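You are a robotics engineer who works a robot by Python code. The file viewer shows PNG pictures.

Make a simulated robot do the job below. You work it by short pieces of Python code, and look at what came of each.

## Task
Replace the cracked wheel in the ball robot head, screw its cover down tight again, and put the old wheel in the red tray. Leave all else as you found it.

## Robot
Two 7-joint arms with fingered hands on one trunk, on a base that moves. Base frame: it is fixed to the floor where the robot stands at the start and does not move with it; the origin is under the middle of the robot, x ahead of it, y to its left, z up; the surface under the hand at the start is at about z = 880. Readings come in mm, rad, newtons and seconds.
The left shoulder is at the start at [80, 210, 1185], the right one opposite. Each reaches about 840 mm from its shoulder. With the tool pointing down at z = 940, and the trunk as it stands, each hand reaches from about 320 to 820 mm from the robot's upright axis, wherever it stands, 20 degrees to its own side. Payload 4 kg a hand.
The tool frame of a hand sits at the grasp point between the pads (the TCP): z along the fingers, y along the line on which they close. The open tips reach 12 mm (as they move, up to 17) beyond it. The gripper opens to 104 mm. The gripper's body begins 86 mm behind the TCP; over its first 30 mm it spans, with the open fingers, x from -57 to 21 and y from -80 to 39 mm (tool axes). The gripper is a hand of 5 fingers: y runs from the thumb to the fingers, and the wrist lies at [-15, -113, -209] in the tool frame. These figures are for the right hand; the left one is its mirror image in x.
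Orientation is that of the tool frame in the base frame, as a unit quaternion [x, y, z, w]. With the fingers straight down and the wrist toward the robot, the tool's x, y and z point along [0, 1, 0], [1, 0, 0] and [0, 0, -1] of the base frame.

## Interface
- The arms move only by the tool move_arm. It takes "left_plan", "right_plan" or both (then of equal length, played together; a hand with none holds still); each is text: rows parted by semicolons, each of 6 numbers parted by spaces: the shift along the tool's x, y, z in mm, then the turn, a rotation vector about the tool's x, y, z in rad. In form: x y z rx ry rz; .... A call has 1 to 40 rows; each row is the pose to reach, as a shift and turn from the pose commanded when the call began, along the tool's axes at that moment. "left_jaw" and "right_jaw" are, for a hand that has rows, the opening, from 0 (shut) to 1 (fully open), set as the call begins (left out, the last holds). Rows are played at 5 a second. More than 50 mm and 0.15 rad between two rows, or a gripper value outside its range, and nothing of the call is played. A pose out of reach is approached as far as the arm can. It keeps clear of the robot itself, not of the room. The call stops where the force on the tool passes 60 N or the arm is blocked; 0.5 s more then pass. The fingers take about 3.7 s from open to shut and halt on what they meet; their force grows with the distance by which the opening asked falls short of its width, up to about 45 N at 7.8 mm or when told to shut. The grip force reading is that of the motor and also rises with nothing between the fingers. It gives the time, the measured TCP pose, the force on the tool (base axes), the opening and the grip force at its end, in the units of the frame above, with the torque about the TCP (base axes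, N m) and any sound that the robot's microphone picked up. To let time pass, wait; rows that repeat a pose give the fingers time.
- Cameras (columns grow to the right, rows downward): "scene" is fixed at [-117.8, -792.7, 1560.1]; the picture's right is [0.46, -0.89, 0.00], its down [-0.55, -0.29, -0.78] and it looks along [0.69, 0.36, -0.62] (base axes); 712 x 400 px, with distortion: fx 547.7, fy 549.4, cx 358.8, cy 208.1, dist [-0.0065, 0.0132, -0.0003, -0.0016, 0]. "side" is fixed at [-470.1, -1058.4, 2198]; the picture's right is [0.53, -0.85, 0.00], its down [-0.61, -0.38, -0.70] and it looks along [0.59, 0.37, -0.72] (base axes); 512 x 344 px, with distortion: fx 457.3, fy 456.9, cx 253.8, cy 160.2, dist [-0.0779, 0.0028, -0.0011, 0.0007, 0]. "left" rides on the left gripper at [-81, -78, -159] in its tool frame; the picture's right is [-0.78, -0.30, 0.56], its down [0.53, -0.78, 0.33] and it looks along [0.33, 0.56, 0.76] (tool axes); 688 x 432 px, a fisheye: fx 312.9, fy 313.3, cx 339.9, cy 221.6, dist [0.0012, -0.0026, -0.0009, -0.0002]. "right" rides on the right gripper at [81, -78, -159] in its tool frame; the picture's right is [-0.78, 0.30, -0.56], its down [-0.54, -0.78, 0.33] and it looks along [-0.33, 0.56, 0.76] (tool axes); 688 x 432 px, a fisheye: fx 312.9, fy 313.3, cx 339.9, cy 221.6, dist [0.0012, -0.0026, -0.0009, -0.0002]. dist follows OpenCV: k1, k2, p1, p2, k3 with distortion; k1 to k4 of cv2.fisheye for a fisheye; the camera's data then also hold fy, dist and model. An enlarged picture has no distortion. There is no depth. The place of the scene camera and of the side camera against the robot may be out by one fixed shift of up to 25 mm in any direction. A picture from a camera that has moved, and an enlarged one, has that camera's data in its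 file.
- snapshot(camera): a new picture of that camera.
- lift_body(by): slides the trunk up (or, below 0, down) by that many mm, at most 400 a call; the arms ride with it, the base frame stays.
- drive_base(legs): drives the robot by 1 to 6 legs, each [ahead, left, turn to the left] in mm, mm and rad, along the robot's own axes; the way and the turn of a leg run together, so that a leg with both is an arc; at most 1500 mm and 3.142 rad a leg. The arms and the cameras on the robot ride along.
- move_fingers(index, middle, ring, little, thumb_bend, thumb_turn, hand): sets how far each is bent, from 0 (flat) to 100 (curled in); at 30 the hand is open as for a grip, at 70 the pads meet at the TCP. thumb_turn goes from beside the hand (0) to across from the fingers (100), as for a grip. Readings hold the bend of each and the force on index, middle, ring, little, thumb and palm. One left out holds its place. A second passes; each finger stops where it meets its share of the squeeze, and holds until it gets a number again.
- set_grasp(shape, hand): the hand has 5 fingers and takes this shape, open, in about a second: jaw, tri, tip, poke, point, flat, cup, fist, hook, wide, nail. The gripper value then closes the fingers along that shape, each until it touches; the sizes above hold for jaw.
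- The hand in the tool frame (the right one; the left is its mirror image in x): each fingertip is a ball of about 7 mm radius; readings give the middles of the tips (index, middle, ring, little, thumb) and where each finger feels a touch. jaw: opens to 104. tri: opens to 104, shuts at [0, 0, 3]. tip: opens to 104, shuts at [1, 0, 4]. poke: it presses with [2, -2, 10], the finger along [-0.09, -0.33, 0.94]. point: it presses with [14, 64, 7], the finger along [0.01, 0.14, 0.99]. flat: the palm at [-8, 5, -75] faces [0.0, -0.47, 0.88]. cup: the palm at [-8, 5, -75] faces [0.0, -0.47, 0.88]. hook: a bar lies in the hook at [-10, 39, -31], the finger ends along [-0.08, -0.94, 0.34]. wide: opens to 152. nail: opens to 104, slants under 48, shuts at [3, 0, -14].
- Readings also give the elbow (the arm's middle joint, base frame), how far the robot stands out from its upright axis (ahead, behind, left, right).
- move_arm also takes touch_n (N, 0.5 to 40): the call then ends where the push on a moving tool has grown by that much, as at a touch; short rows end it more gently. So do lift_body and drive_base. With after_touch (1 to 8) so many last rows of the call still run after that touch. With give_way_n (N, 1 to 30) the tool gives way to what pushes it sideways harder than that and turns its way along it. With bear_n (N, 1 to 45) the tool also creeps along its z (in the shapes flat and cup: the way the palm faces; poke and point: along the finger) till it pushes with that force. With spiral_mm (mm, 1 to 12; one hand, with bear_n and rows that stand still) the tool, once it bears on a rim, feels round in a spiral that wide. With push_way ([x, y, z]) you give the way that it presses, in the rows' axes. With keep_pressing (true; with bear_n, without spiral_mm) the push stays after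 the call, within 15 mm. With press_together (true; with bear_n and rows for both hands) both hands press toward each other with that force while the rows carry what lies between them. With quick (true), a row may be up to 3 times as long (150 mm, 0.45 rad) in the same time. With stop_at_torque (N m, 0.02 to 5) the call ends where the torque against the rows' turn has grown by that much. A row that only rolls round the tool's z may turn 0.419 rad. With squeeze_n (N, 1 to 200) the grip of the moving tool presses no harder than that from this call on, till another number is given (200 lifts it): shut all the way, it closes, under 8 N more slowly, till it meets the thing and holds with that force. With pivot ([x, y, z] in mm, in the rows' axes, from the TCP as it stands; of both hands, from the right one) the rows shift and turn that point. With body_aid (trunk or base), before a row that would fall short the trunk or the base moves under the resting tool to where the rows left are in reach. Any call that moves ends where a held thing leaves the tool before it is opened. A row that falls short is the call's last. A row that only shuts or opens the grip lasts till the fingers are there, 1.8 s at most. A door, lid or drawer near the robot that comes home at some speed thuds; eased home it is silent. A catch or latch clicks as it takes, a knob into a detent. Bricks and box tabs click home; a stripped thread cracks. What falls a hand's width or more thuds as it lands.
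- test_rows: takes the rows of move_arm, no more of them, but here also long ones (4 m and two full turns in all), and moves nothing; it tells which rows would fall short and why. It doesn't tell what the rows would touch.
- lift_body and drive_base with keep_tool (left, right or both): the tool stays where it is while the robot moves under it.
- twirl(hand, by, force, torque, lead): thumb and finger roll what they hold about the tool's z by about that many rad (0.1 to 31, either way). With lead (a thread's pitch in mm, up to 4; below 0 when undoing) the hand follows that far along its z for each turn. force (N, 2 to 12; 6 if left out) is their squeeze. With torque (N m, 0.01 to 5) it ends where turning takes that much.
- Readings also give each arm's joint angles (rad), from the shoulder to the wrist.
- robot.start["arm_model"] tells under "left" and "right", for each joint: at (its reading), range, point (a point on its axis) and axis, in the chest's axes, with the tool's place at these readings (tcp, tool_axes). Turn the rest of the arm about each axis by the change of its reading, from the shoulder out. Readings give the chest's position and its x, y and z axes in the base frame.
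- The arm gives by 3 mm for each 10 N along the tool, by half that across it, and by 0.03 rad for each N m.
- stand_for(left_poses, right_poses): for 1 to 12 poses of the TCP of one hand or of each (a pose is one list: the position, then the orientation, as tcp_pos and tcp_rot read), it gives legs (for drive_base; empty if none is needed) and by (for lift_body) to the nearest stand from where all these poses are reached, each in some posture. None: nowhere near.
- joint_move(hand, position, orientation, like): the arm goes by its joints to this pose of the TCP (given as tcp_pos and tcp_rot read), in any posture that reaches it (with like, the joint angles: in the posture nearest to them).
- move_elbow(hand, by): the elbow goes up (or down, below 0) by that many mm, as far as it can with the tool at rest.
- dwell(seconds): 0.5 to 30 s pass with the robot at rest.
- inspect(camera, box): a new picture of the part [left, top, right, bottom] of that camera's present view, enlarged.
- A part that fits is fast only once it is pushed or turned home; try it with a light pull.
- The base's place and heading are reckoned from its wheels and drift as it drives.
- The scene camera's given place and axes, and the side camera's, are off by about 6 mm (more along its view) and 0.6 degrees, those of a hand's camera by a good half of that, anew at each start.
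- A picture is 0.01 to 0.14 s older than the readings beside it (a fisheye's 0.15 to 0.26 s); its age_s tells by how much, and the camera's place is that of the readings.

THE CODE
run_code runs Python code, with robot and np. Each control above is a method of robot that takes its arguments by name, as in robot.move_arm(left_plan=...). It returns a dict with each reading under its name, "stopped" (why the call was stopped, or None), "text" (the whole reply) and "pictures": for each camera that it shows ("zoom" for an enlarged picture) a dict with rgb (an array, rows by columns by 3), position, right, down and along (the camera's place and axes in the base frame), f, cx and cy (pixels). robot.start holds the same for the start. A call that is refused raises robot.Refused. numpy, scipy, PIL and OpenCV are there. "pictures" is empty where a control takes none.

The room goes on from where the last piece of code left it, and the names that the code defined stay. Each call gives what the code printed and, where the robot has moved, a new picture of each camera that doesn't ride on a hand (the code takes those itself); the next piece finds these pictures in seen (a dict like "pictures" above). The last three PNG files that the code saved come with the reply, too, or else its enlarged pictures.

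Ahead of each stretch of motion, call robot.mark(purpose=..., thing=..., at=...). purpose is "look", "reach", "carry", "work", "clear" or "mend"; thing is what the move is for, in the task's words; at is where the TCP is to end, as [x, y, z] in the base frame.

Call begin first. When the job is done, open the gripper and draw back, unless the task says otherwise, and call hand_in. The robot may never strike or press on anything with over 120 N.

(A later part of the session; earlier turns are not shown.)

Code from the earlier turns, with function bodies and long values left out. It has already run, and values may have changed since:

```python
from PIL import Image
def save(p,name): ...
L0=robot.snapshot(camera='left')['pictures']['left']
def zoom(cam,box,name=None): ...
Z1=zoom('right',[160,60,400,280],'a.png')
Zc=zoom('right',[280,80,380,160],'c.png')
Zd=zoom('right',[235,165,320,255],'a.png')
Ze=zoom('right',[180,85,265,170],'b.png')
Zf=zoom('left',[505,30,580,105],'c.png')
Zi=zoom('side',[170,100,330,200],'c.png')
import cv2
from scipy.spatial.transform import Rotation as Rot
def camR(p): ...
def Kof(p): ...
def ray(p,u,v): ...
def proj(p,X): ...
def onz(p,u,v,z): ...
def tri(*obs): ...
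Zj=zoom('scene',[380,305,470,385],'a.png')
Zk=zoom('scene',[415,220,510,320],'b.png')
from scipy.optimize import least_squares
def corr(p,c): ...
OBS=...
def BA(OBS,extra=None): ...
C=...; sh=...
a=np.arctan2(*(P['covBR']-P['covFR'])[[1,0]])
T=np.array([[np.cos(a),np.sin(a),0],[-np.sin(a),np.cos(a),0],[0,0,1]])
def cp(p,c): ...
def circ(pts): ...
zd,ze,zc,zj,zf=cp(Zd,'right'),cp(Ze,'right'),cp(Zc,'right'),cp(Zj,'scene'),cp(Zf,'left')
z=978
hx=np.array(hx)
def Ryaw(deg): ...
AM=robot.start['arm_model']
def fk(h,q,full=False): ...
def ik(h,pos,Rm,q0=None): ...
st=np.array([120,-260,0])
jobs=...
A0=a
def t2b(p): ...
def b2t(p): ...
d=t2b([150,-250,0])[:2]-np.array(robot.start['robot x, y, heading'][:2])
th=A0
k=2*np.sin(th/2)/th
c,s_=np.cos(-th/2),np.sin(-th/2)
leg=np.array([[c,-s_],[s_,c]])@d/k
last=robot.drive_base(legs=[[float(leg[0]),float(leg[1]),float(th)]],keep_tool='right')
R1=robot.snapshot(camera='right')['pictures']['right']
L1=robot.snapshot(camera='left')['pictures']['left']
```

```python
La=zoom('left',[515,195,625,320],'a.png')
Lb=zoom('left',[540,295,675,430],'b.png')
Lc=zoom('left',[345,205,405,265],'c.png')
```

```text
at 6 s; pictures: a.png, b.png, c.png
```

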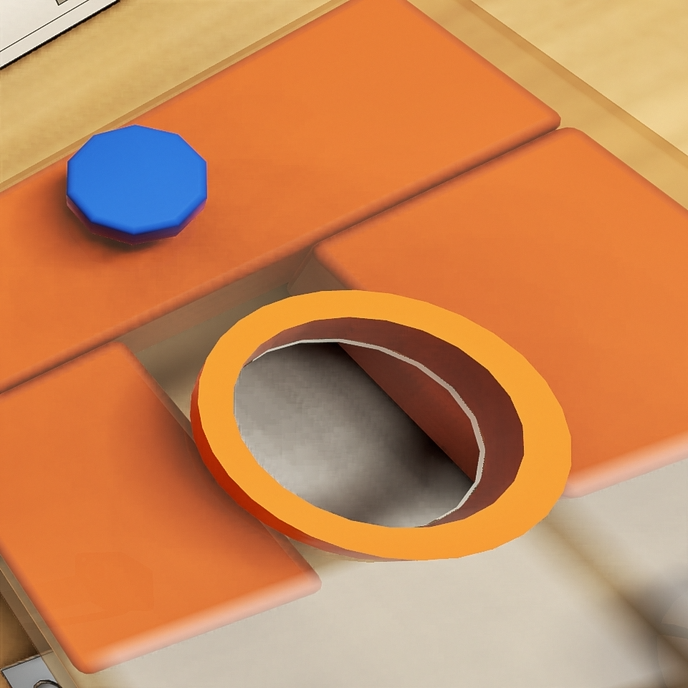

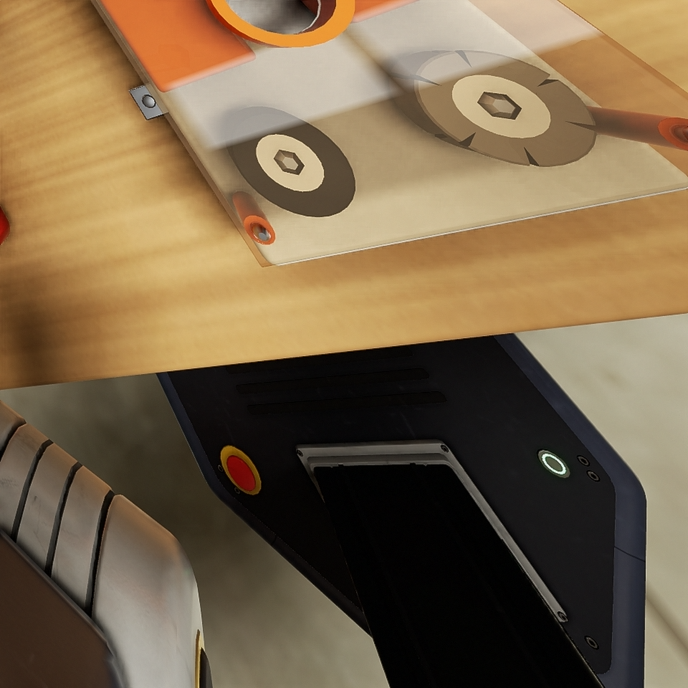

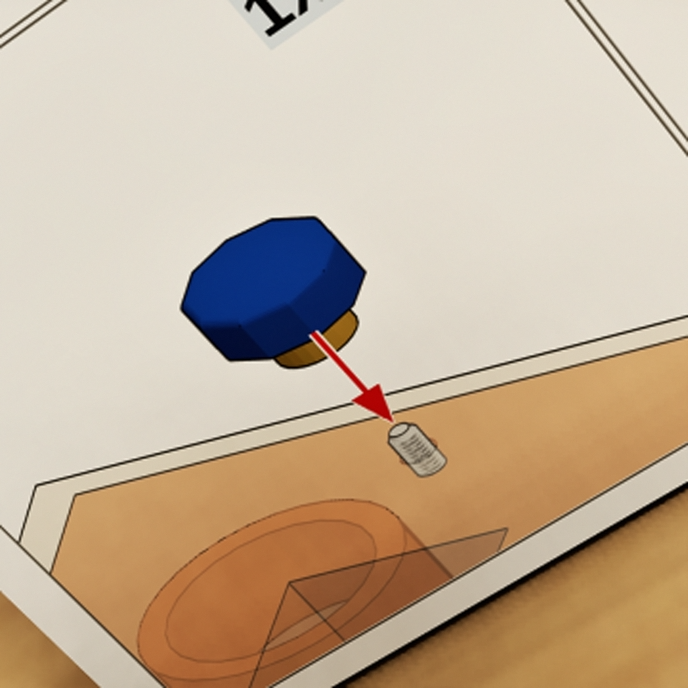

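```python
Ra=zoom('right',[282,82,382,162],'a.png')
Rb=zoom('right',[237,168,322,258],'b.png')
Rc=zoom('right',[182,88,267,173],'c.png')
```

```text
at 6 s; pictures: a.png, b.png, c.png
```

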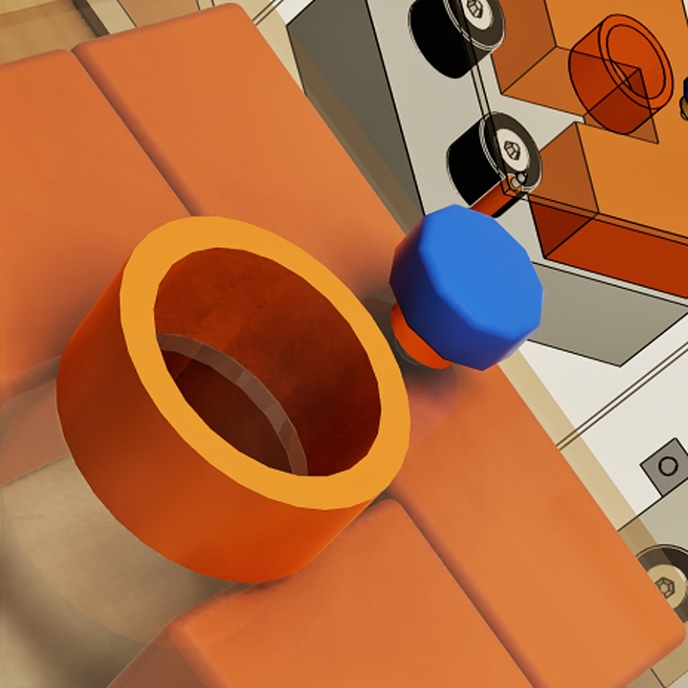

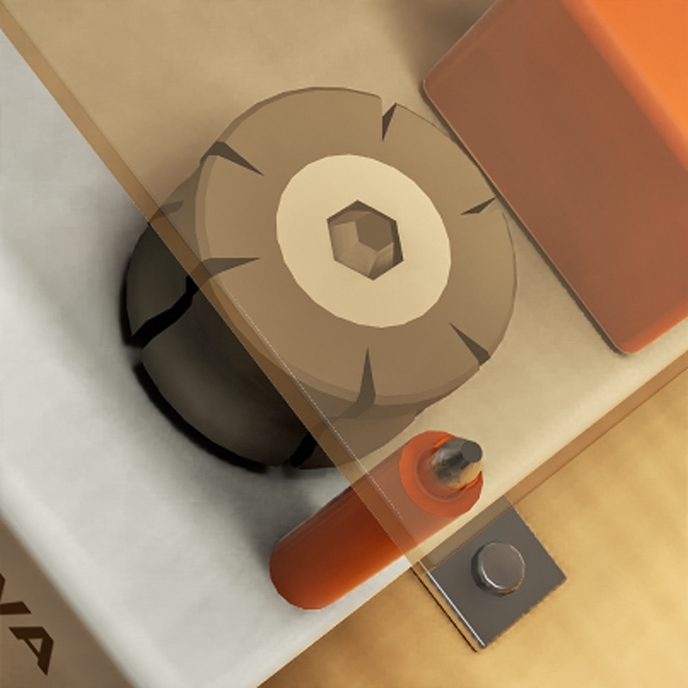

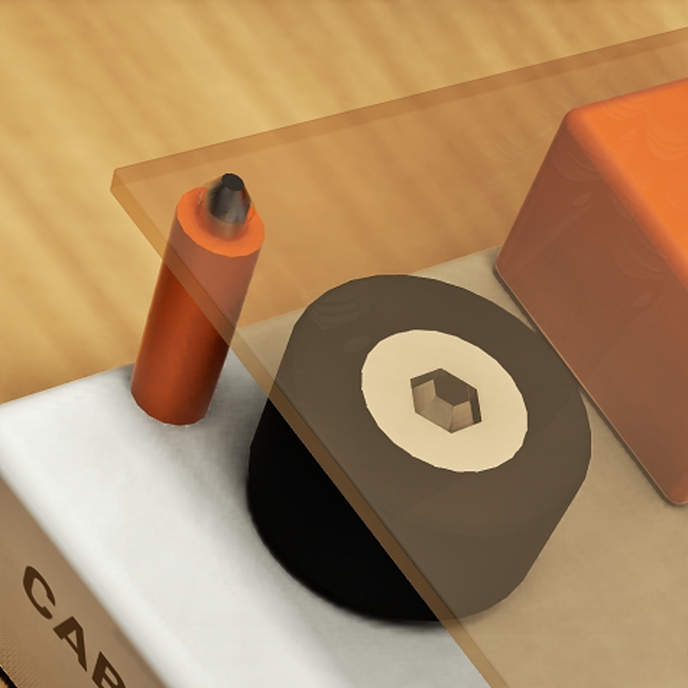

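```python
OLD=[o+(0,) for o in OBS if o[0]!='ring']+[('wR','right',Zd,364,240,0),('wL','right',Ze,447,399,0),('pinL','right',Ze,233,180,0),('covFL','right',Ze,117,166,0)]
NEW=[('nut','right',Ra,481,273),('nut','left',La,138,179),
('wR','right',Rb,365,240),('wR','left',Lb,499.5,105.5),
('wL','right',Rc,446,400.5),('wL','left',Lb,289,162),
('pinL','right',Rc,232,182),('pinL','left',Lb,263,235),
('covFL','right',Rc,115,169),('covFL','left',Lb,264,267),
('pinR','right',Rb,470,451),('bolt','right',Rb,501,567),('tabA','right',Rb,566,579),('tabB','right',Rb,482,647),('blkFRb','right',Rb,623,356),('blkFLt','right',Rc,569,112)]
NEW=[o+(1,) for o in NEW]
def drifted(q,dr):
    q=dict(q); Rz=Rot.from_rotvec([0,0,dr[2]]).as_matrix(); c0=np.array([36,-284,0.])
    q['position']=Rz@(q['position']-c0)+c0+[dr[0],dr[1],0]
    for k in('right','down','along'): q[k]=Rz@q[k]
    return q
def cp2(p,c,new,C,sh,dr):
    q=corr(p,C[c])
    if c in('scene','side'): q['position']=q['position']+sh; new=0
    return q if new else drifted(q,dr)
def BA2(O,extra=None):
    names=sorted({o[0] for o in O}); cams=['right','left','scene','side']
    X0=[tri(*[(o[2],o[3],o[4]) for o in O if o[0]==n])[0] for n in names]
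    keys=sorted({tuple(np.round(o[2]['position'],0)) for o in O if o[1] in('left','right')}); nk=len(keys)
    pre=[]
    for n,c,p,u,v,new in O:
        R=camR(p); o,d=ray(p,u,v); pre.append((n,c,o,R,R.T@d,0 if c in('scene','side') else new,min(p['f'],1200),keys.index(tuple(np.round(p['position'],0))) if c in('left','right') else None))
    N=len(names)
    def un(x): return {c:x[6*i:6*i+6] for i,c in enumerate(cams)},x[24:27],x[27:30],{n:x[30+3*i:33+3*i] for i,n in enumerate(names)},x[30+3*N:].reshape(nk,6)
    def res(x):
        C,sh,dr,P,E=un(x); r=[]; Rz=Rot.from_rotvec([0,0,dr[2]]).as_matrix(); c0=np.array([36,-284,0.])
        for n,c,o,R,dc,new,f,k in pre:
            cc=C[c]+(E[k] if k is not None else 0)
            o=o+R@cc[:3]; d=R@(dc+np.cross(cc[3:],dc)); d/=np.linalg.norm(d)
            if c in('scene','side'): o=o+sh
            if not new: o=Rz@(o-c0)+c0+[dr[0],dr[1],0]; d=Rz@d
            w=P[n]-o; r+=list((w-d*(w@d))/np.linalg.norm(w)*f/1.5)
        for c in cams:
            s=(2.5,0.004) if c in('left','right') else (6,0.012)
            r+=list(C[c][:3]/s[0])+list(C[c][3:]/s[1])
        r+=list(sh/14)+list(dr/[5,5,.01])+list((E/[.4,.4,.4,.0012,.0012,.0012]).ravel())
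        if extra: r+=extra(P)
        return np.array(r)
    s=least_squares(res,np.r_[np.zeros(30),np.ravel(X0),np.zeros(6*nk)],x_scale='jac'); 
    sd_=np.sqrt(np.diag(np.linalg.inv(s.jac.T@s.jac)))
    return un(s.x),s,un(sd_)
EX=lambda P:[(P['tFL'][2]-P['baseFRb'][2])/1,(P['tBL'][2]-P['baseFRb'][2])/1,(P['baseFRb'][2]-880)/4]+[(P[n][2]-P['covBR'][2])/.5 for n in('covFR','covBL','covFL')]+[(P['wR'][2]-P['wL'][2])/.3,(P['pinR'][2]-P['pinL'][2])/.3]
(C,sh,dr,P,E),s,SD=BA2(OLD+NEW,EX)
print(s.cost,C,sh,dr)
for n in P: print(n,P[n],T@P[n],SD[3][n])
def cp(p,c,new=1): return cp2(p,c,new,C,sh,dr)
for z in(1011,1013,1015):
  print('ring R',circ([T@onz(cp(Ra,'right'),u,v,z) for u,v in[(217,247),(154,305),(208,426),(322,476),(381,405)]]),' L',circ([T@onz(cp(La,'left'),u,v,z) for u,v in[(348,317),(235,385),(247,449),(366,524),(455,522),(524,448),(483,373)]]))
```

```text
12.500048435477792 {'right': array([3.838, 0.933, 0.417, 0.001, 0.001, 0.002]), 'left': array([-1.57 ,  4.146,  0.967, -0.003, -0.001,  0.004]), 'scene': array([-1.654,  0.218, -0.574, -0.002,  0.007,  0.009]), 'side': array([ 0.435, -0.069, -1.7  , -0.002,  0.007, -0.002])} [-10.97    1.191   7.913] [1.584 0.43  0.005]
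baseFRb [ 278.77  -644.099  878.685] [ 516.507 -475.181  878.685] [2.504 2.216 2.704]
blkFLt [ 429.362 -532.617  986.748] [ 608.784 -312.113  986.748] [6.545 2.326 6.561]
blkFRb [ 367.146 -677.287  942.973] [ 610.743 -469.582  942.973] [2.629 2.191 3.548]
bolt [ 351.837 -690.245  887.766] [ 602.022 -487.643  887.766] [2.65  2.275 3.963]
covBL [ 539.563 -574.518  992.734] [ 726.502 -305.604  992.734] [3.494 2.312 2.879]
covBR [ 469.847 -728.653  992.663] [ 725.456 -474.769  992.663] [2.903 2.443 2.839]
covFL [ 357.244 -495.368  992.746] [ 527.752 -307.393  992.746] [2.19  2.1   2.841]
covFR [ 289.271 -649.188  992.549] [ 528.17  -475.562  992.549] [2.084 2.027 2.864]
nut [ 484.424 -642.024 1011.797] [ 703.563 -389.694 1011.797] [2.606 2.101 2.918]
pinL [ 364.666 -507.822  996.594] [ 539.595 -315.755  996.594] [2.252 2.062 2.863]
pinR [ 304.404 -646.613  996.594] [ 540.95  -467.059  996.594] [2.091 2.    2.867]
shL [ 679.268 -448.986  888.756] [ 803.121 -134.123  888.756] [11.019  5.033  9.686]
spare [ 790.237 -341.941  912.406] [861.      8.785 912.406] [4.195 3.171 3.239]
tBL [ 989.184 -359.04   878.722] [1049.721   74.027  878.722] [5.677 3.931 2.829]
tFL [ 437.415 -121.167  878.321] [448.901  67.089 878.321] [3.167 2.943 2.76 ]
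tabA [ 358.775 -703.736  884.338] [ 613.845 -497.149  884.338] [2.685 2.337 3.957]
tabB [ 337.937 -694.34   884.287] [ 590.987 -497.035  884.287] [2.584 2.285 3.951]
wL [ 370.519 -545.157  976.612] [ 560.119 -347.488  976.612] [2.313 1.996 3.061]
wR [ 335.661 -625.532  976.604] [ 560.939 -435.093  976.604] [2.17  1.972 3.062]
ring R (array([ 640.648, -388.598]), np.float64(22.357111992072184), np.float64(0.06509119890615267))  L (array([ 635.88 , -391.335]), np.float64(22.280601371663696), np.float64(0.5573235661336184))
ring R (array([ 638.406, -389.266]), np.float64(22.16454051610873), np.float64(0.06453054025552873))  L (array([ 635.812, -390.891]), np.float64(22.126129533527436), np.float64(0.5534596311224718))
ring R (array([ 636.164, -389.934]), np.float64(21.971969040165582), np.float64(0.06396988159836425))  L (array([ 635.745, -390.447]), np.float64(21.97165769538516), np.float64(0.5495956961024646))
at 6 s; pictures: none, as the robot has not moved
```

```python
def pose(h): return np.array(last[h+'_tcp_pos'],float),Rot.from_quat(last[h+'_tcp_rot']).as_matrix()
def tpose(h):
    p,R=pose(h); R=T@R; return T@p, round(float(np.degrees(np.arctan2(R[1,1],R[0,1]))),2), R[:2,2]
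def Rb_(yaw): return T.T@(Ryaw(yaw) if np.isscalar(yaw) else yaw)
def curve(pts,rad):
    pts=[np.array(p,float) for p in pts]; out=[pts[0]]
    for i in range(1,len(pts)-1):
        a_,b_,c_=pts[i-1:i+2]; la,lc=np.linalg.norm(a_-b_),np.linalg.norm(c_-b_)
        r=rad[i-1] if np.ndim(rad) else rad
        p0=b_+(a_-b_)/la*min(r,la/2); p2=b_+(c_-b_)/lc*min(r,lc/2)
        for t in np.linspace(0,1,15): out.append((1-t)**2*p0+2*t*(1-t)*b_+t*t*p2)
    out.append(pts[-1]); out=np.array(out); s=np.r_[0,np.cumsum(np.linalg.norm(np.diff(out,axis=0),axis=1)+1e-9)]; return out,s
def fmt(rows): return '; '.join(' '.join('%.4f'%x for x in r) for r in rows)
def plan(h,wps,yaw=None,n=None,step=30,rad=40,turn=(0,1),ease=True):
    p0,R0_=pose(h); pts,s=curve([p0]+[t2b(w) for w in wps],rad)
    rv=np.zeros(3) if yaw is None else Rot.from_matrix(R0_.T@Rb_(yaw)).as_rotvec()
    if n is None: n=int(max(2,np.ceil(1.5*max(s[-1]/step,np.linalg.norm(rv)/(turn[1]-turn[0])/0.11))))
    rows=[]
    for i in range(1,n+1):
        t=i/n; e=3*t*t-2*t**3 if ease else t
        p=np.array([np.interp(e*s[-1],s,pts[:,k]) for k in range(3)]); w=np.clip((e-turn[0])/(turn[1]-turn[0]),0,1)
        rows.append(np.r_[R0_.T@(p-p0),rv*w])
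    return fmt(rows)
def show(h):
    print('t',last['t'],'stopped',last['stopped']); print(h,tpose(h),'F',T@np.array(last[h+'_force']),'M',T@np.array(last[h+'_ft_torque']),'w',last[h+'_gripper_width'],'g',last[h+'_grasp_force'],'ff',last[h+'_finger forces']); print(' tips',last[h+'_fingertips'],'q',last[h+'_joint angles'])
    known=set(robot.start.keys())
    for k in last:
        if k not in known: print('  ',k,last[k])
    for l in last['text'].split('\n'):
        if l.split(':')[0] not in last: print('  >',l)
def snap(h,name=None):
    p=robot.snapshot(camera=h)['pictures'][h]
    if name: save(p,name)
    return p
rp=plan('right',[[703.6,-389.7,1085],[703.6,-389.7,1042]],40,n=14,rad=60)
lp=plan('left',[[560,-140,1060]],-45,n=14)
print(robot.test_rows(left_plan=lp,right_plan=rp)['text'])
```

```text
every row is in reach
left fingertips at the last pose, as now bent (base frame): [[469.0, -411.0, 1057.0], [486.0, -406.0, 1056.0], [502.0, -401.0, 1060.0], [515.0, -393.0, 1079.0], [433.0, -300.0, 1058.0]]
right fingertips at the last pose, as now bent (base frame): [[538.0, -619.0, 1040.0], [544.0, -635.0, 1039.0], [548.0, -651.0, 1043.0], [551.0, -666.0, 1062.0], [427.0, -657.0, 1041.0]]
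at 6 s; pictures: scene, side
```

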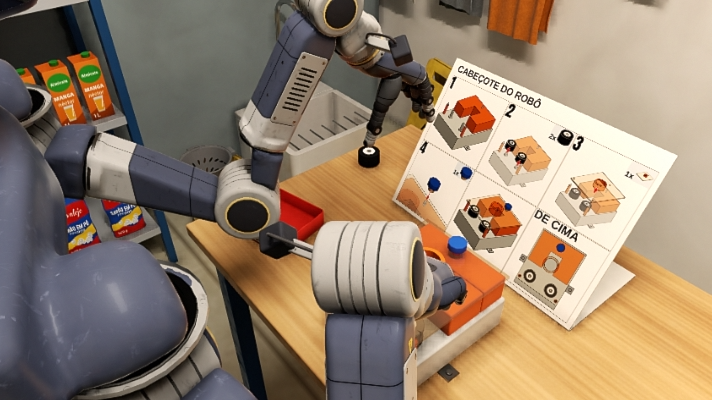

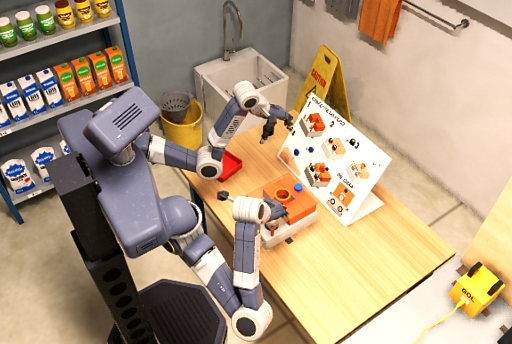

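```python
def mark(purpose,thing,at): robot.mark(purpose=purpose,thing=thing,at=[float(x) for x in t2b(at)])
mark('reach','thumb nut of the cover',[703.6,-389.7,1007])
last=robot.set_grasp(shape='tip',hand='right'); show('right')
rp=plan('right',[[703.6,-389.7,1085],[703.6,-389.7,1036]],40,n=14,rad=60)
lp=plan('left',[[560,-140,1060]],-45,n=14)
last=robot.move_arm(left_plan=lp,right_plan=rp,right_jaw=0.46); show('right'); show('left')
R2=snap('right','a.png');L2=snap('left','b.png')
```

```text
t 7.2 stopped None
right (array([ 482.267, -504.424, 1084.2  ]), 24.14, array([-0.   ,  0.004])) F [ 0.173 -0.142 -0.5  ] M [0.031 0.003 0.   ] w 97.8 g 0.0 ff [0.1, 0.1, 0.0, 0.0, 0.0, 0.0]
 tips [[0.0, 59.1, 1.4], [-8.8, -3.5, -46.5], [-24.4, -7.2, -52.5], [-36.0, -8.8, -54.0], [0.0, -59.5, 2.7]] q [1.309, 1.162, -0.625, 2.274, 1.573, -1.937, 0.304]
t 11.3 stopped None
right (array([ 703.602, -389.103, 1037.6  ]), 40.08, array([0.002, 0.002])) F [ 0.437 -0.244 -0.3  ] M [0.019 0.03  0.01 ] w 46.4 g 0.0 ff [0.1, 0.0, 0.1, 0.0, 0.0, 0.0]
 tips [[0.2, 30.7, 3.3], [-8.9, -4.9, -47.3], [-25.2, -6.9, -54.2], [-35.9, -8.4, -62.8], [0.2, -31.1, 2.6]] q [0.744, 1.326, -1.086, 1.578, 1.288, -1.393, 0.012]
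   left joints allow a turn about the tool's z of [0.175, -2.967]
   right joints allow a turn about the tool's z of [2.967, -1.745]
t 11.3 stopped None
left (array([ 559.252, -139.42 , 1060.5  ]), -44.93, array([-0.001,  0.002])) F [-0.904  1.787 -0.9  ] M [0.002 0.045 0.   ] w 103.9 g 0.1 ff [0.0, 0.1, 0.0, 0.0, 0.0, 0.0]
 tips [[-6.1, 57.6, 3.4], [10.5, 58.4, 3.3], [28.1, 59.5, 0.5], [42.4, 57.4, -19.5], [0.1, -58.9, 2.2]] q [-1.058, 1.541, 1.19, 2.073, -1.04, -2.0, -1.56]
   left joints allow a turn about the tool's z of [0.175, -2.967]
   right joints allow a turn about the tool's z of [2.967, -1.745]
at 11 s; pictures: scene, side, a.png, b.png
```

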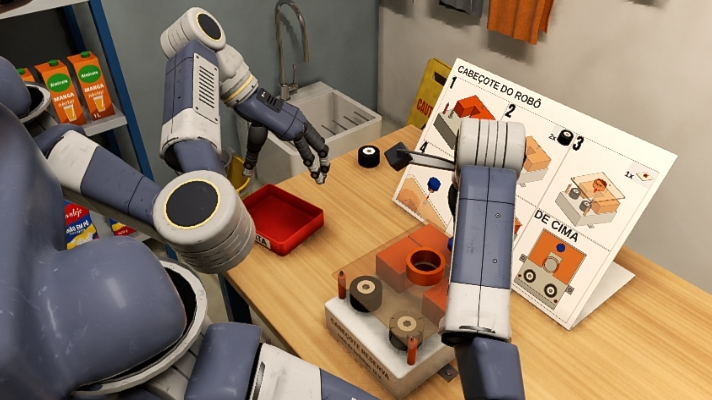

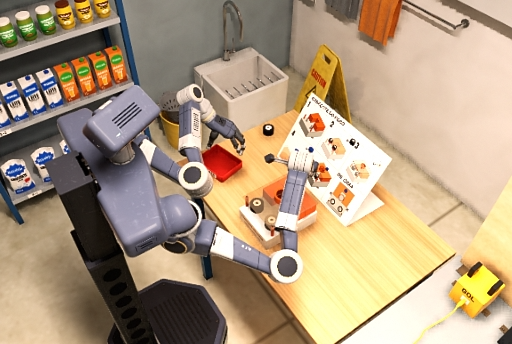

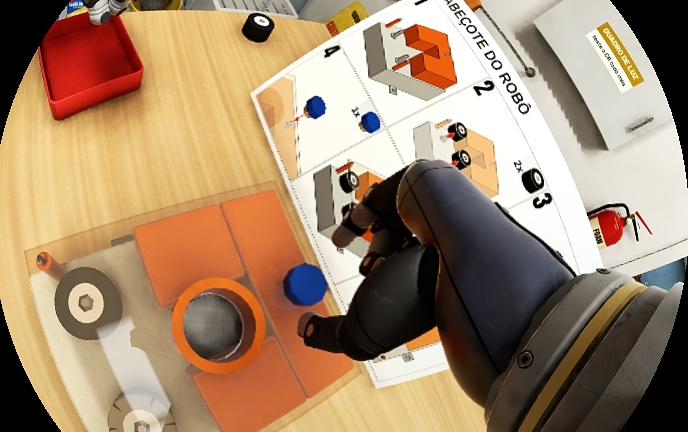

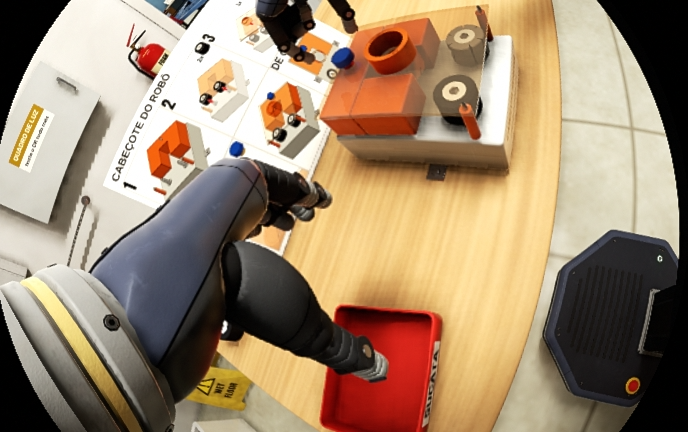

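```python
R2a=zoom('right',[265,215,385,355],'a.png')
L2a=zoom('left',[280,0,380,90],'b.png')
L2b=zoom('left',[425,0,515,130],'c.png')
st2=dict(last)
```

```text
at 11 s; pictures: a.png, b.png, c.png
```

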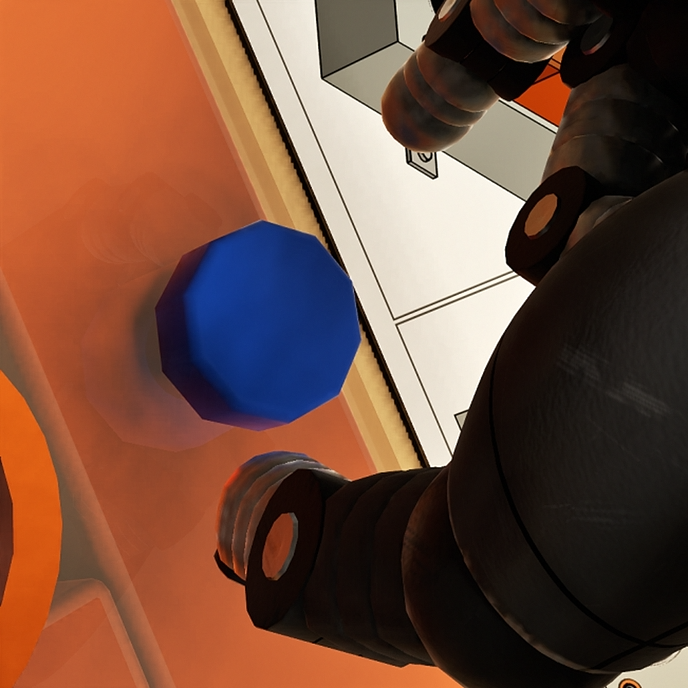

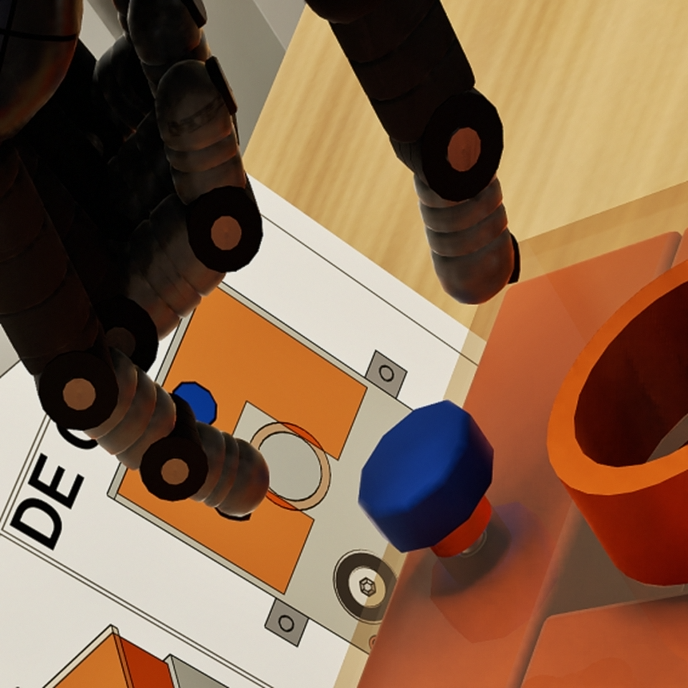

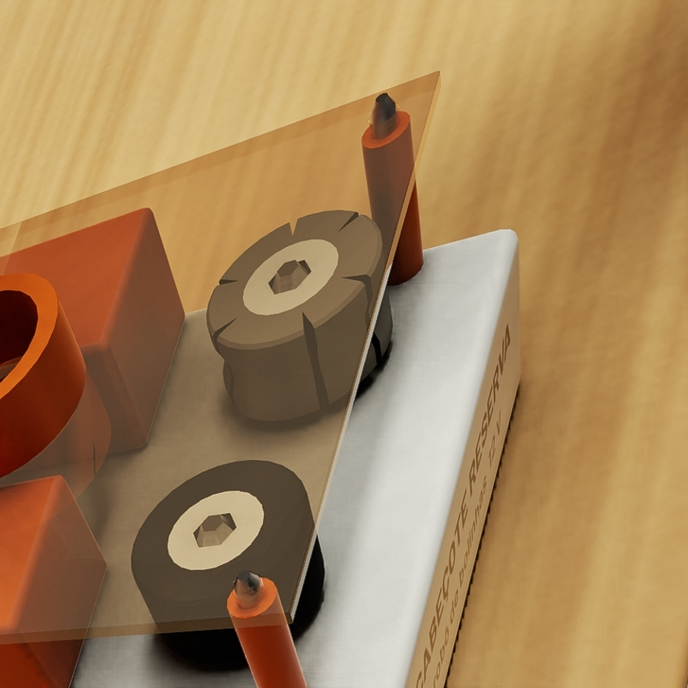

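```python
R2b=zoom('right',[20,235,130,345],'a.png')
R2c=zoom('right',[228,2,288,56],'b.png')
S2a=zoom('scene',[320,255,440,375],'c.png')
```

```text
at 11 s; pictures: a.png, b.png, c.png
```

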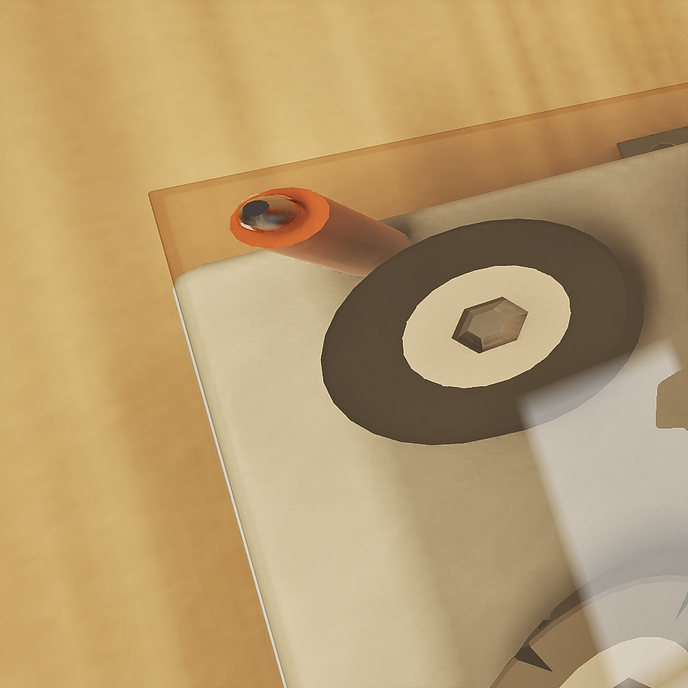

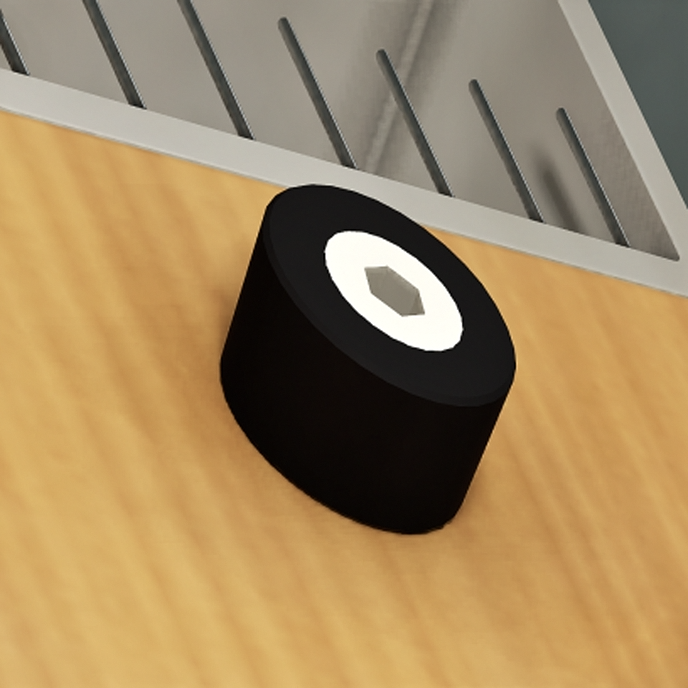

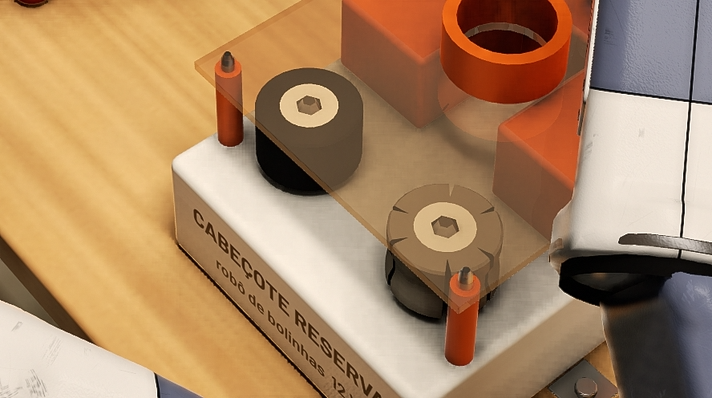

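```python
def tips(st,h):
    return np.array(st[h+'_tcp_pos'])+np.array(st[h+'_fingertips'])@Rot.from_quat(st[h+'_tcp_rot']).as_matrix().T
tp2=tips(st2,'right')
print('pred',proj(cp(R2a,'right'),[tp2[0],tp2[4],P['nut']]),proj(cp(L2a,'left'),[tp2[0],tp2[4],P['nut']]))
NEW2=[('nut','right',R2a,273,322),('nut','left',L2a,412,460),('i2','right',R2a,426,107),('i2','left',L2a,234,479),('t2','left',L2a,475,263),('t2','right',R2a,272,516),
('wR','left',L2b,290,276),('wL','left',L2b,215,530),('pinR','left',L2b,384,96),('pinL','left',L2b,246,576),('covFR','left',L2b,439,71),('covFL','left',L2b,290,613),
('wL','right',R2b,490,324.5),('pinL','right',R2b,255,208),('covFL','right',R2b,148,192),('spare','right',R2c,394,291),
('wL','scene',S2a,309,105),('wR','scene',S2a,445,226),('pinL','scene',S2a,227,53),('pinR','scene',S2a,466,270),('covFL','scene',S2a,194,63)]
NEW2=[o+(1,) for o in NEW2]
EX2=lambda P:EX(P)+list((P['i2']-tp2[0])/.5)+list((P['t2']-tp2[4])/1.)
(C,sh,dr,P,E),s,SD=BA2(OLD+NEW+NEW2,EX2)
print(s.cost,C,sh,dr);print(E)
for n in P: print(n,P[n],T@P[n],SD[3][n])
print(tp2[[0,4]])
for z in(1011,1013,1015):
  print('ring R',circ([T@onz(cp(Ra,'right'),u,v,z) for u,v in[(217,247),(154,305),(208,426),(322,476),(381,405)]]),' L',circ([T@onz(cp(La,'left'),u,v,z) for u,v in[(348,317),(235,385),(247,449),(366,524),(455,522),(524,448),(483,373)]]))
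```

```text
pred [[430.053 104.975]
 [287.98  505.412]
 [286.756 321.112]] [[264.717 469.559]
 [499.054 254.722]
 [437.699 449.551]]
31.419127565724377 {'right': array([ 4.63 ,  0.779,  2.24 ,  0.002,  0.   , -0.001]), 'left': array([ 0.032,  1.474,  3.637, -0.003,  0.002,  0.013]), 'scene': array([-2.138,  0.897, -0.946, -0.004,  0.003,  0.008]), 'side': array([ 1.894, -1.011, -1.09 , -0.004,  0.003, -0.004])} [-6.339 -1.798  7.488] [0.84  0.709 0.007]
[[-0.174  0.057  0.212 -0.    -0.001  0.   ]
 [-0.056 -0.051 -0.529  0.    -0.    -0.   ]
 [ 0.324 -0.454  0.021  0.001  0.001  0.   ]
 [ 0.348  0.014  0.374 -0.     0.001 -0.   ]
 [-0.324  0.512  0.12  -0.001 -0.001  0.001]
 [ 0.001 -0.02  -0.048  0.     0.    -0.   ]]
baseFRb [ 279.584 -644.251  878.118] [ 517.313 -474.989  878.118] [1.423 1.187 2.227]
blkFLt [ 429.017 -532.433  986.579] [ 608.394 -312.084  986.579] [5.918 1.318 5.703]
blkFRb [ 368.219 -677.108  942.008] [ 611.651 -468.982  942.008] [1.654 0.95  2.224]
bolt [ 352.889 -690.092  886.877] [ 602.921 -487.076  886.877] [1.638 1.082 2.625]
covBL [ 540.523 -573.582  991.288] [ 726.999 -304.358  991.288] [1.933 1.079 1.03 ]
covBR [ 471.519 -728.133  991.198] [ 726.772 -473.613  991.198] [1.352 0.959 0.906]
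covFL [ 358.106 -494.946  991.132] [ 528.368 -306.657  991.132] [0.677 0.641 0.858]
covFR [ 290.749 -649.551  991.148] [ 529.668 -475.293  991.148] [0.818 0.829 0.923]
i2 [ 514.57  -633.006 1034.632] [ 727.441 -369.201 1034.632] [0.441 0.435 0.458]
nut [ 484.522 -641.431 1011.512] [ 703.412 -389.112 1011.512] [0.634 0.573 0.829]
pinL [ 365.287 -507.55   995.515] [ 540.052 -315.254  995.515] [0.67  0.628 0.83 ]
pinR [ 305.336 -646.715  995.619] [ 541.843 -466.773  995.619] [0.76  0.74  0.845]
shL [ 677.199 -448.095  888.661] [ 800.869 -134.151  888.661] [10.129  4.473  8.942]
spare [ 784.421 -339.949  913.99 ] [854.876   8.241 913.99 ] [1.866 1.188 1.816]
t2 [ 454.433 -649.911 1034.414] [ 679.366 -409.09  1034.414] [0.562 0.56  0.689]
tBL [ 984.203 -357.603  878.337] [1044.586   73.315  878.337] [3.88  2.484 2.351]
tFL [ 436.365 -120.678  877.549] [447.743  67.108 877.549] [2.084 1.889 2.284]
tabA [ 359.852 -703.537  883.476] [ 614.748 -496.53   883.476] [1.665 1.14  2.603]
tabB [ 339.021 -694.244  883.394] [ 591.938 -496.507  883.394] [1.552 1.108 2.61 ]
wL [ 371.094 -544.956  975.774] [ 560.562 -347.07   975.774] [0.676 0.622 0.85 ]
wR [ 336.417 -625.441  975.822] [ 561.593 -434.702  975.822] [0.74  0.704 0.862]
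[[ 514.15  -632.793 1034.386]
 [ 454.772 -649.931 1034.913]]
ring R (array([ 640.797, -388.83 ]), np.float64(22.246006307982032), np.float64(0.062780041066123))  L (array([ 636.895, -391.828]), np.float64(22.09673398346942), np.float64(0.5578217851607903))
ring R (array([ 638.56 , -389.503]), np.float64(22.05364742935634), np.float64(0.062237188662081167))  L (array([ 636.841, -391.389]), np.float64(21.94244038263598), np.float64(0.5539267148928175))
ring R (array([ 636.323, -390.176]), np.float64(21.86128855071509), np.float64(0.06169433625063192))  L (array([ 636.788, -390.951]), np.float64(21.78814678177886), np.float64(0.5500316446025302))
at 11 s; pictures: none, as the robot has not moved
```

```python
NUT=np.array([703.4,-389.1,1007.5])
mark('reach','thumb nut of the cover',NUT)
last=robot.move_arm(right_plan=plan('right',[NUT],40,n=4),right_jaw=0.37); show('right')
R3a=zoom('right',[265,215,385,355],'a.png')
L3a=zoom('left',[310,20,380,90],'b.png')
st3=dict(last)
```

```text
t 12.4 stopped None
right (array([ 702.373, -387.57 , 1008.4  ]), 40.15, array([-0.003, -0.003])) F [-0.153  0.589 -0.9  ] M [-0.012  0.027 -0.01 ] w 34.3 g 0.0 ff [0.0, 0.1, 0.1, 0.0, 0.0, 0.1]
 tips [[-0.5, 26.2, 3.6], [-8.9, -4.9, -47.3], [-25.2, -6.9, -54.2], [-36.0, -7.9, -61.2], [-0.3, -27.5, 2.4]] q [0.757, 1.26, -1.126, 1.588, 1.237, -1.356, -0.005]
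   right joints allow a turn about the tool's z of [3.142, -1.745]
at 12 s; pictures: scene, side, a.png, b.png
```

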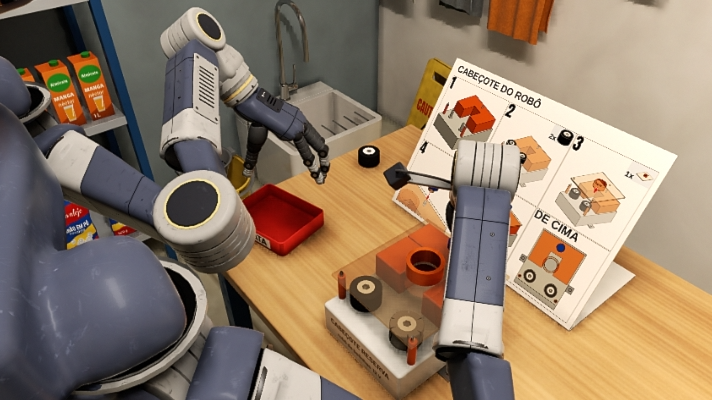

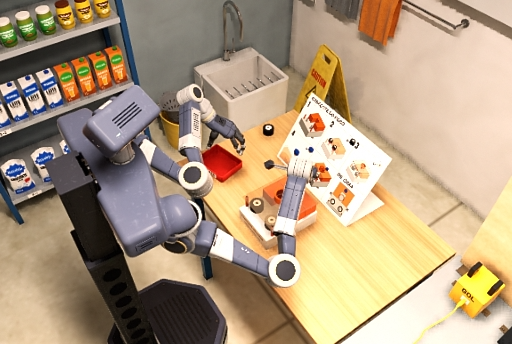

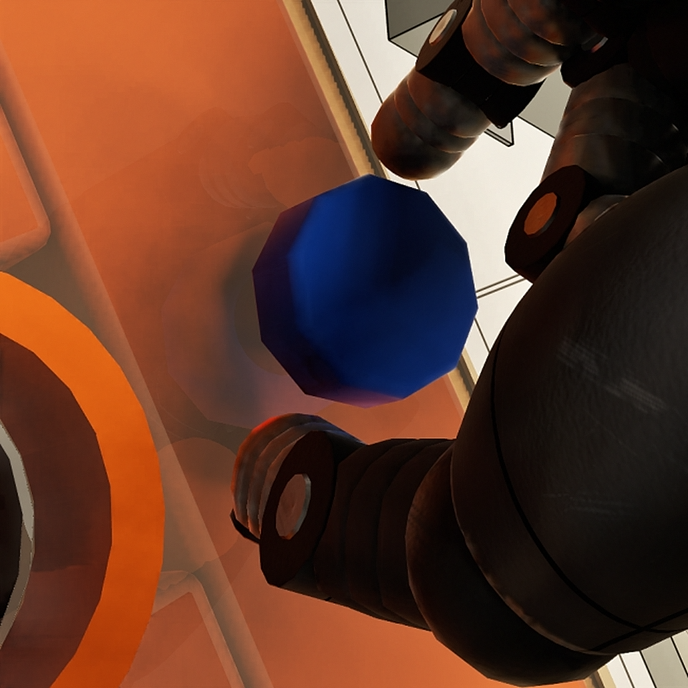

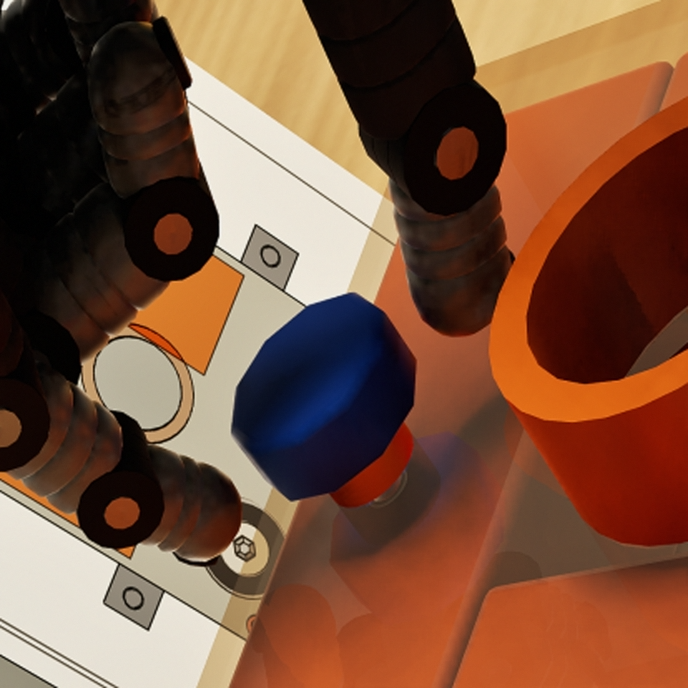

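```python
def blue_mask(p,seed):
    im=cv2.GaussianBlur(np.array(p['rgb']).astype(np.float32),(0,0),1.2); r,g,b=im[...,0],im[...,1],im[...,2]
    m=((b>g+6)&(b>0.55*r)&(r<90)).astype(np.uint8); m=cv2.morphologyEx(m,cv2.MORPH_OPEN,np.ones((5,5),np.uint8))
    n,lab=cv2.connectedComponents(m); return (lab==lab[int(seed[1]),int(seed[0])])&(m>0)
def nut_pts(x,dims):
    r,h,ch=dims; an=x[3]+np.arange(10)*np.pi/5; Rm=Rot.from_rotvec([x[4],x[5],0]).as_matrix() if len(x)>4 else np.eye(3)
    ring=lambda r,z: np.c_[r*np.cos(an),r*np.sin(an),np.full(10,z)]
    L=np.r_[ring(r-ch,0),ring(r,-ch),ring(r,-h)]
    return (L@Rm.T+x[:3])@T
DIRS=np.c_[np.cos(np.arange(72)*np.pi/36),np.sin(np.arange(72)*np.pi/36)]
def support(mask):
    v,u=np.nonzero(mask); return (np.c_[u,v]@DIRS.T).max(0)
def draw(p,q,X,name,mask=None):
    im=np.array(p['rgb']).astype(np.uint8).copy()
    if mask is not None: cv2.drawContours(im,cv2.findContours(mask.astype(np.uint8),cv2.RETR_EXTERNAL,cv2.CHAIN_APPROX_NONE)[0],-1,(255,255,0),1)
    for u,v in proj(q,X): cv2.circle(im,(int(round(u)),int(round(v))),2,(0,255,0),-1)
    Image.fromarray(im).save(name)
views=[(R3a,'right'),(L3a,'left'),(R2a,'right'),(Ra,'right'),(La,'left')]
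V=[]
for p,c in views:
    q=cp(p,c); m=blue_mask(p,proj(q,P['nut'])[0]); V.append((p,q,m,support(m)))
def fitnut(V,x0,dims=None,prior=None):
    best=None
    for a0 in (0,.2,.4):
        def f(x):
            d=x[-3:] if dims is None else dims; xx=x[:-3] if dims is None else x
            r=np.concatenate([(proj(q,nut_pts(xx,d))@DIRS.T).max(0)-sp for p,q,m,sp in V])
            return r if prior is None else np.r_[r,prior(xx)]
        xi=np.array(x0,float); xi[3]=a0
        s=least_squares(f,np.r_[xi,[15,14,1.5]] if dims is None else xi,loss='soft_l1',x_scale='jac')
        if best is None or s.cost<best.cost: best=s
    return best.x,np.sqrt(np.mean(best.fun**2))
x,e=fitnut(V[:2],[703.4,-389.1,1011.5,0]); print(x,e); ND=x[-3:]; NX0=x[:4]
print(fitnut(V,[703.4,-389.1,1011.5,0]))
draw(R3a,V[0][1],nut_pts(x[:4],ND),'a.png',V[0][2]);draw(L3a,V[1][1],nut_pts(x[:4],ND),'b.png',V[1][2])
p,R=pose('right'); print('nut in tool',R.T@(t2b(x[:3])-p)); print(proj(V[0][1],tips(last,'right')[[0,4]]),proj(V[1][1],tips(last,'right')[[0,4]]))
```

```text
[ 705.103 -389.216 1012.92     0.005   14.593   12.038    2.149] 2.1710676465127405
(array([ 704.776, -389.148, 1012.926,    0.019,   14.567,   12.174,    2.081]), np.float64(3.841371093920945))
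nut in tool [-3.023  1.006 -4.522]
[[405.449 128.973]
 [277.386 483.383]] [[210.434 517.127]
 [475.289 277.762]]
at 12 s; pictures: a.png, b.png
```

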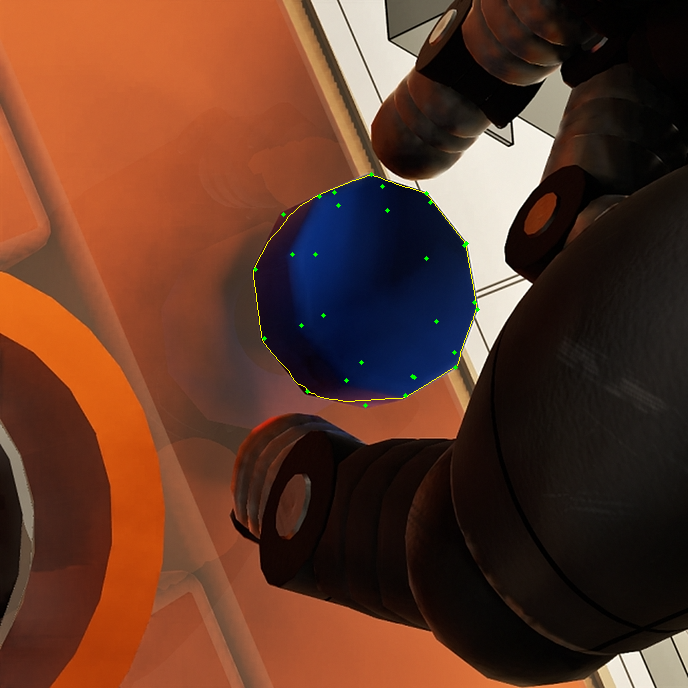

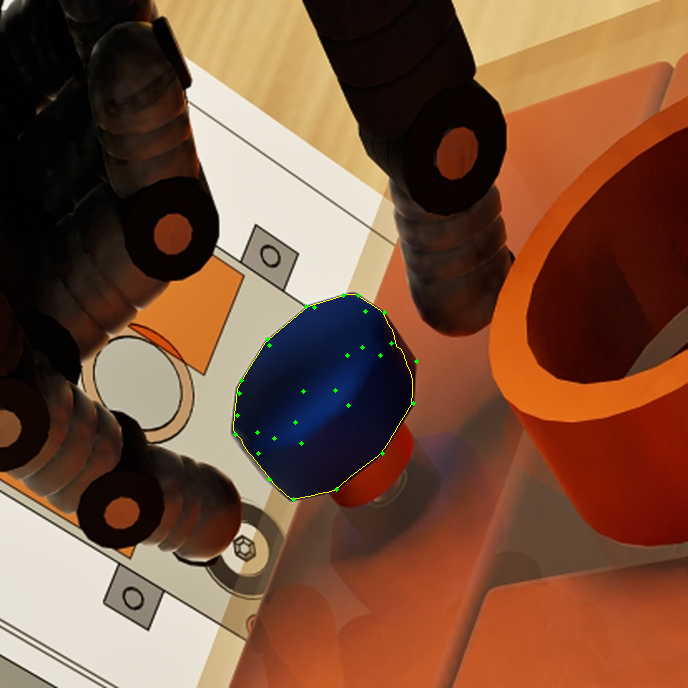

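```python
NUT=np.array([704.0,-389.0,1008.8])
mark('work','thumb nut of the cover',NUT)
last=robot.move_arm(right_plan='-2.0 0.4 0 0 0 0'); show('right')
last=robot.twirl(hand='right',by=-6.3,force=8,lead=-1.0); show('right')
R4a=zoom('right',[265,215,385,355],'a.png')
L4a=zoom('left',[310,20,380,90],'b.png')
def nutfit(views,guess,tilt=False):
    V=[]
    for p,c in views:
        q=cp(p,c); m=blue_mask(p,proj(q,t2b(np.array(guess)-[0,0,4]))[0]); V.append((p,q,m,support(m)))
    x,e=fitnut(V,list(guess)+([0,0,0] if tilt else [0]),ND); p,R=pose('right'); print('nut',x,'deg',np.degrees(x[3])%36,'err',e,'in tool',R.T@(t2b(x[:3])-p)); return x,V
x,V=nutfit([(R4a,'right'),(L4a,'left')],NX0[:3])
```

```text
t 13.0 stopped None
right (array([ 704.699, -390.585, 1006.7  ]), 40.08, array([-0.003, -0.003])) F [ 0.812  0.142 -0.2  ] M [ 0.009  0.004 -0.01 ] w 34.8 g 0.1 ff [0.0, 0.0, 0.0, 0.0, 0.0, 0.0]
 tips [[-0.5, 26.2, 3.6], [-8.9, -4.9, -47.3], [-25.2, -6.9, -54.2], [-36.0, -7.9, -61.2], [-0.3, -27.5, 2.4]] q [0.756, 1.262, -1.124, 1.581, 1.239, -1.356, -0.01]
   right joints allow a turn about the tool's z of [3.142, -1.745]
t 42.4 stopped None
right (array([ 705.105, -389.528, 1008.9  ]), 40.82, array([-0.004,  0.001])) F [ 0.03  0.67 -0.1 ] M [0.009 0.004 0.01 ] w 35.4 g 0.1 ff [0.1, 0.0, 0.0, 0.1, 0.1, 0.1]
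 tips [[0.4, 23.9, 4.1], [-9.1, -3.4, -49.9], [-25.0, -5.9, -58.9], [-36.9, -7.7, -64.4], [0.6, -25.5, 3.1]] q [0.801, 1.379, -1.255, 1.574, 1.367, -1.237, 0.007]
   left_mean force [-0.09, -0.21, -0.15]
   right_mean force [0.07, 0.04, -0.37]
   fingers rolled -6.301
   strokes 3
nut [ 704.337 -388.611 1014.531   -0.093] deg 30.687436224513792 err 5.040244065130908 in tool [ 1.215  0.005 -5.627]
at 42 s; pictures: scene, side, a.png, b.png
```

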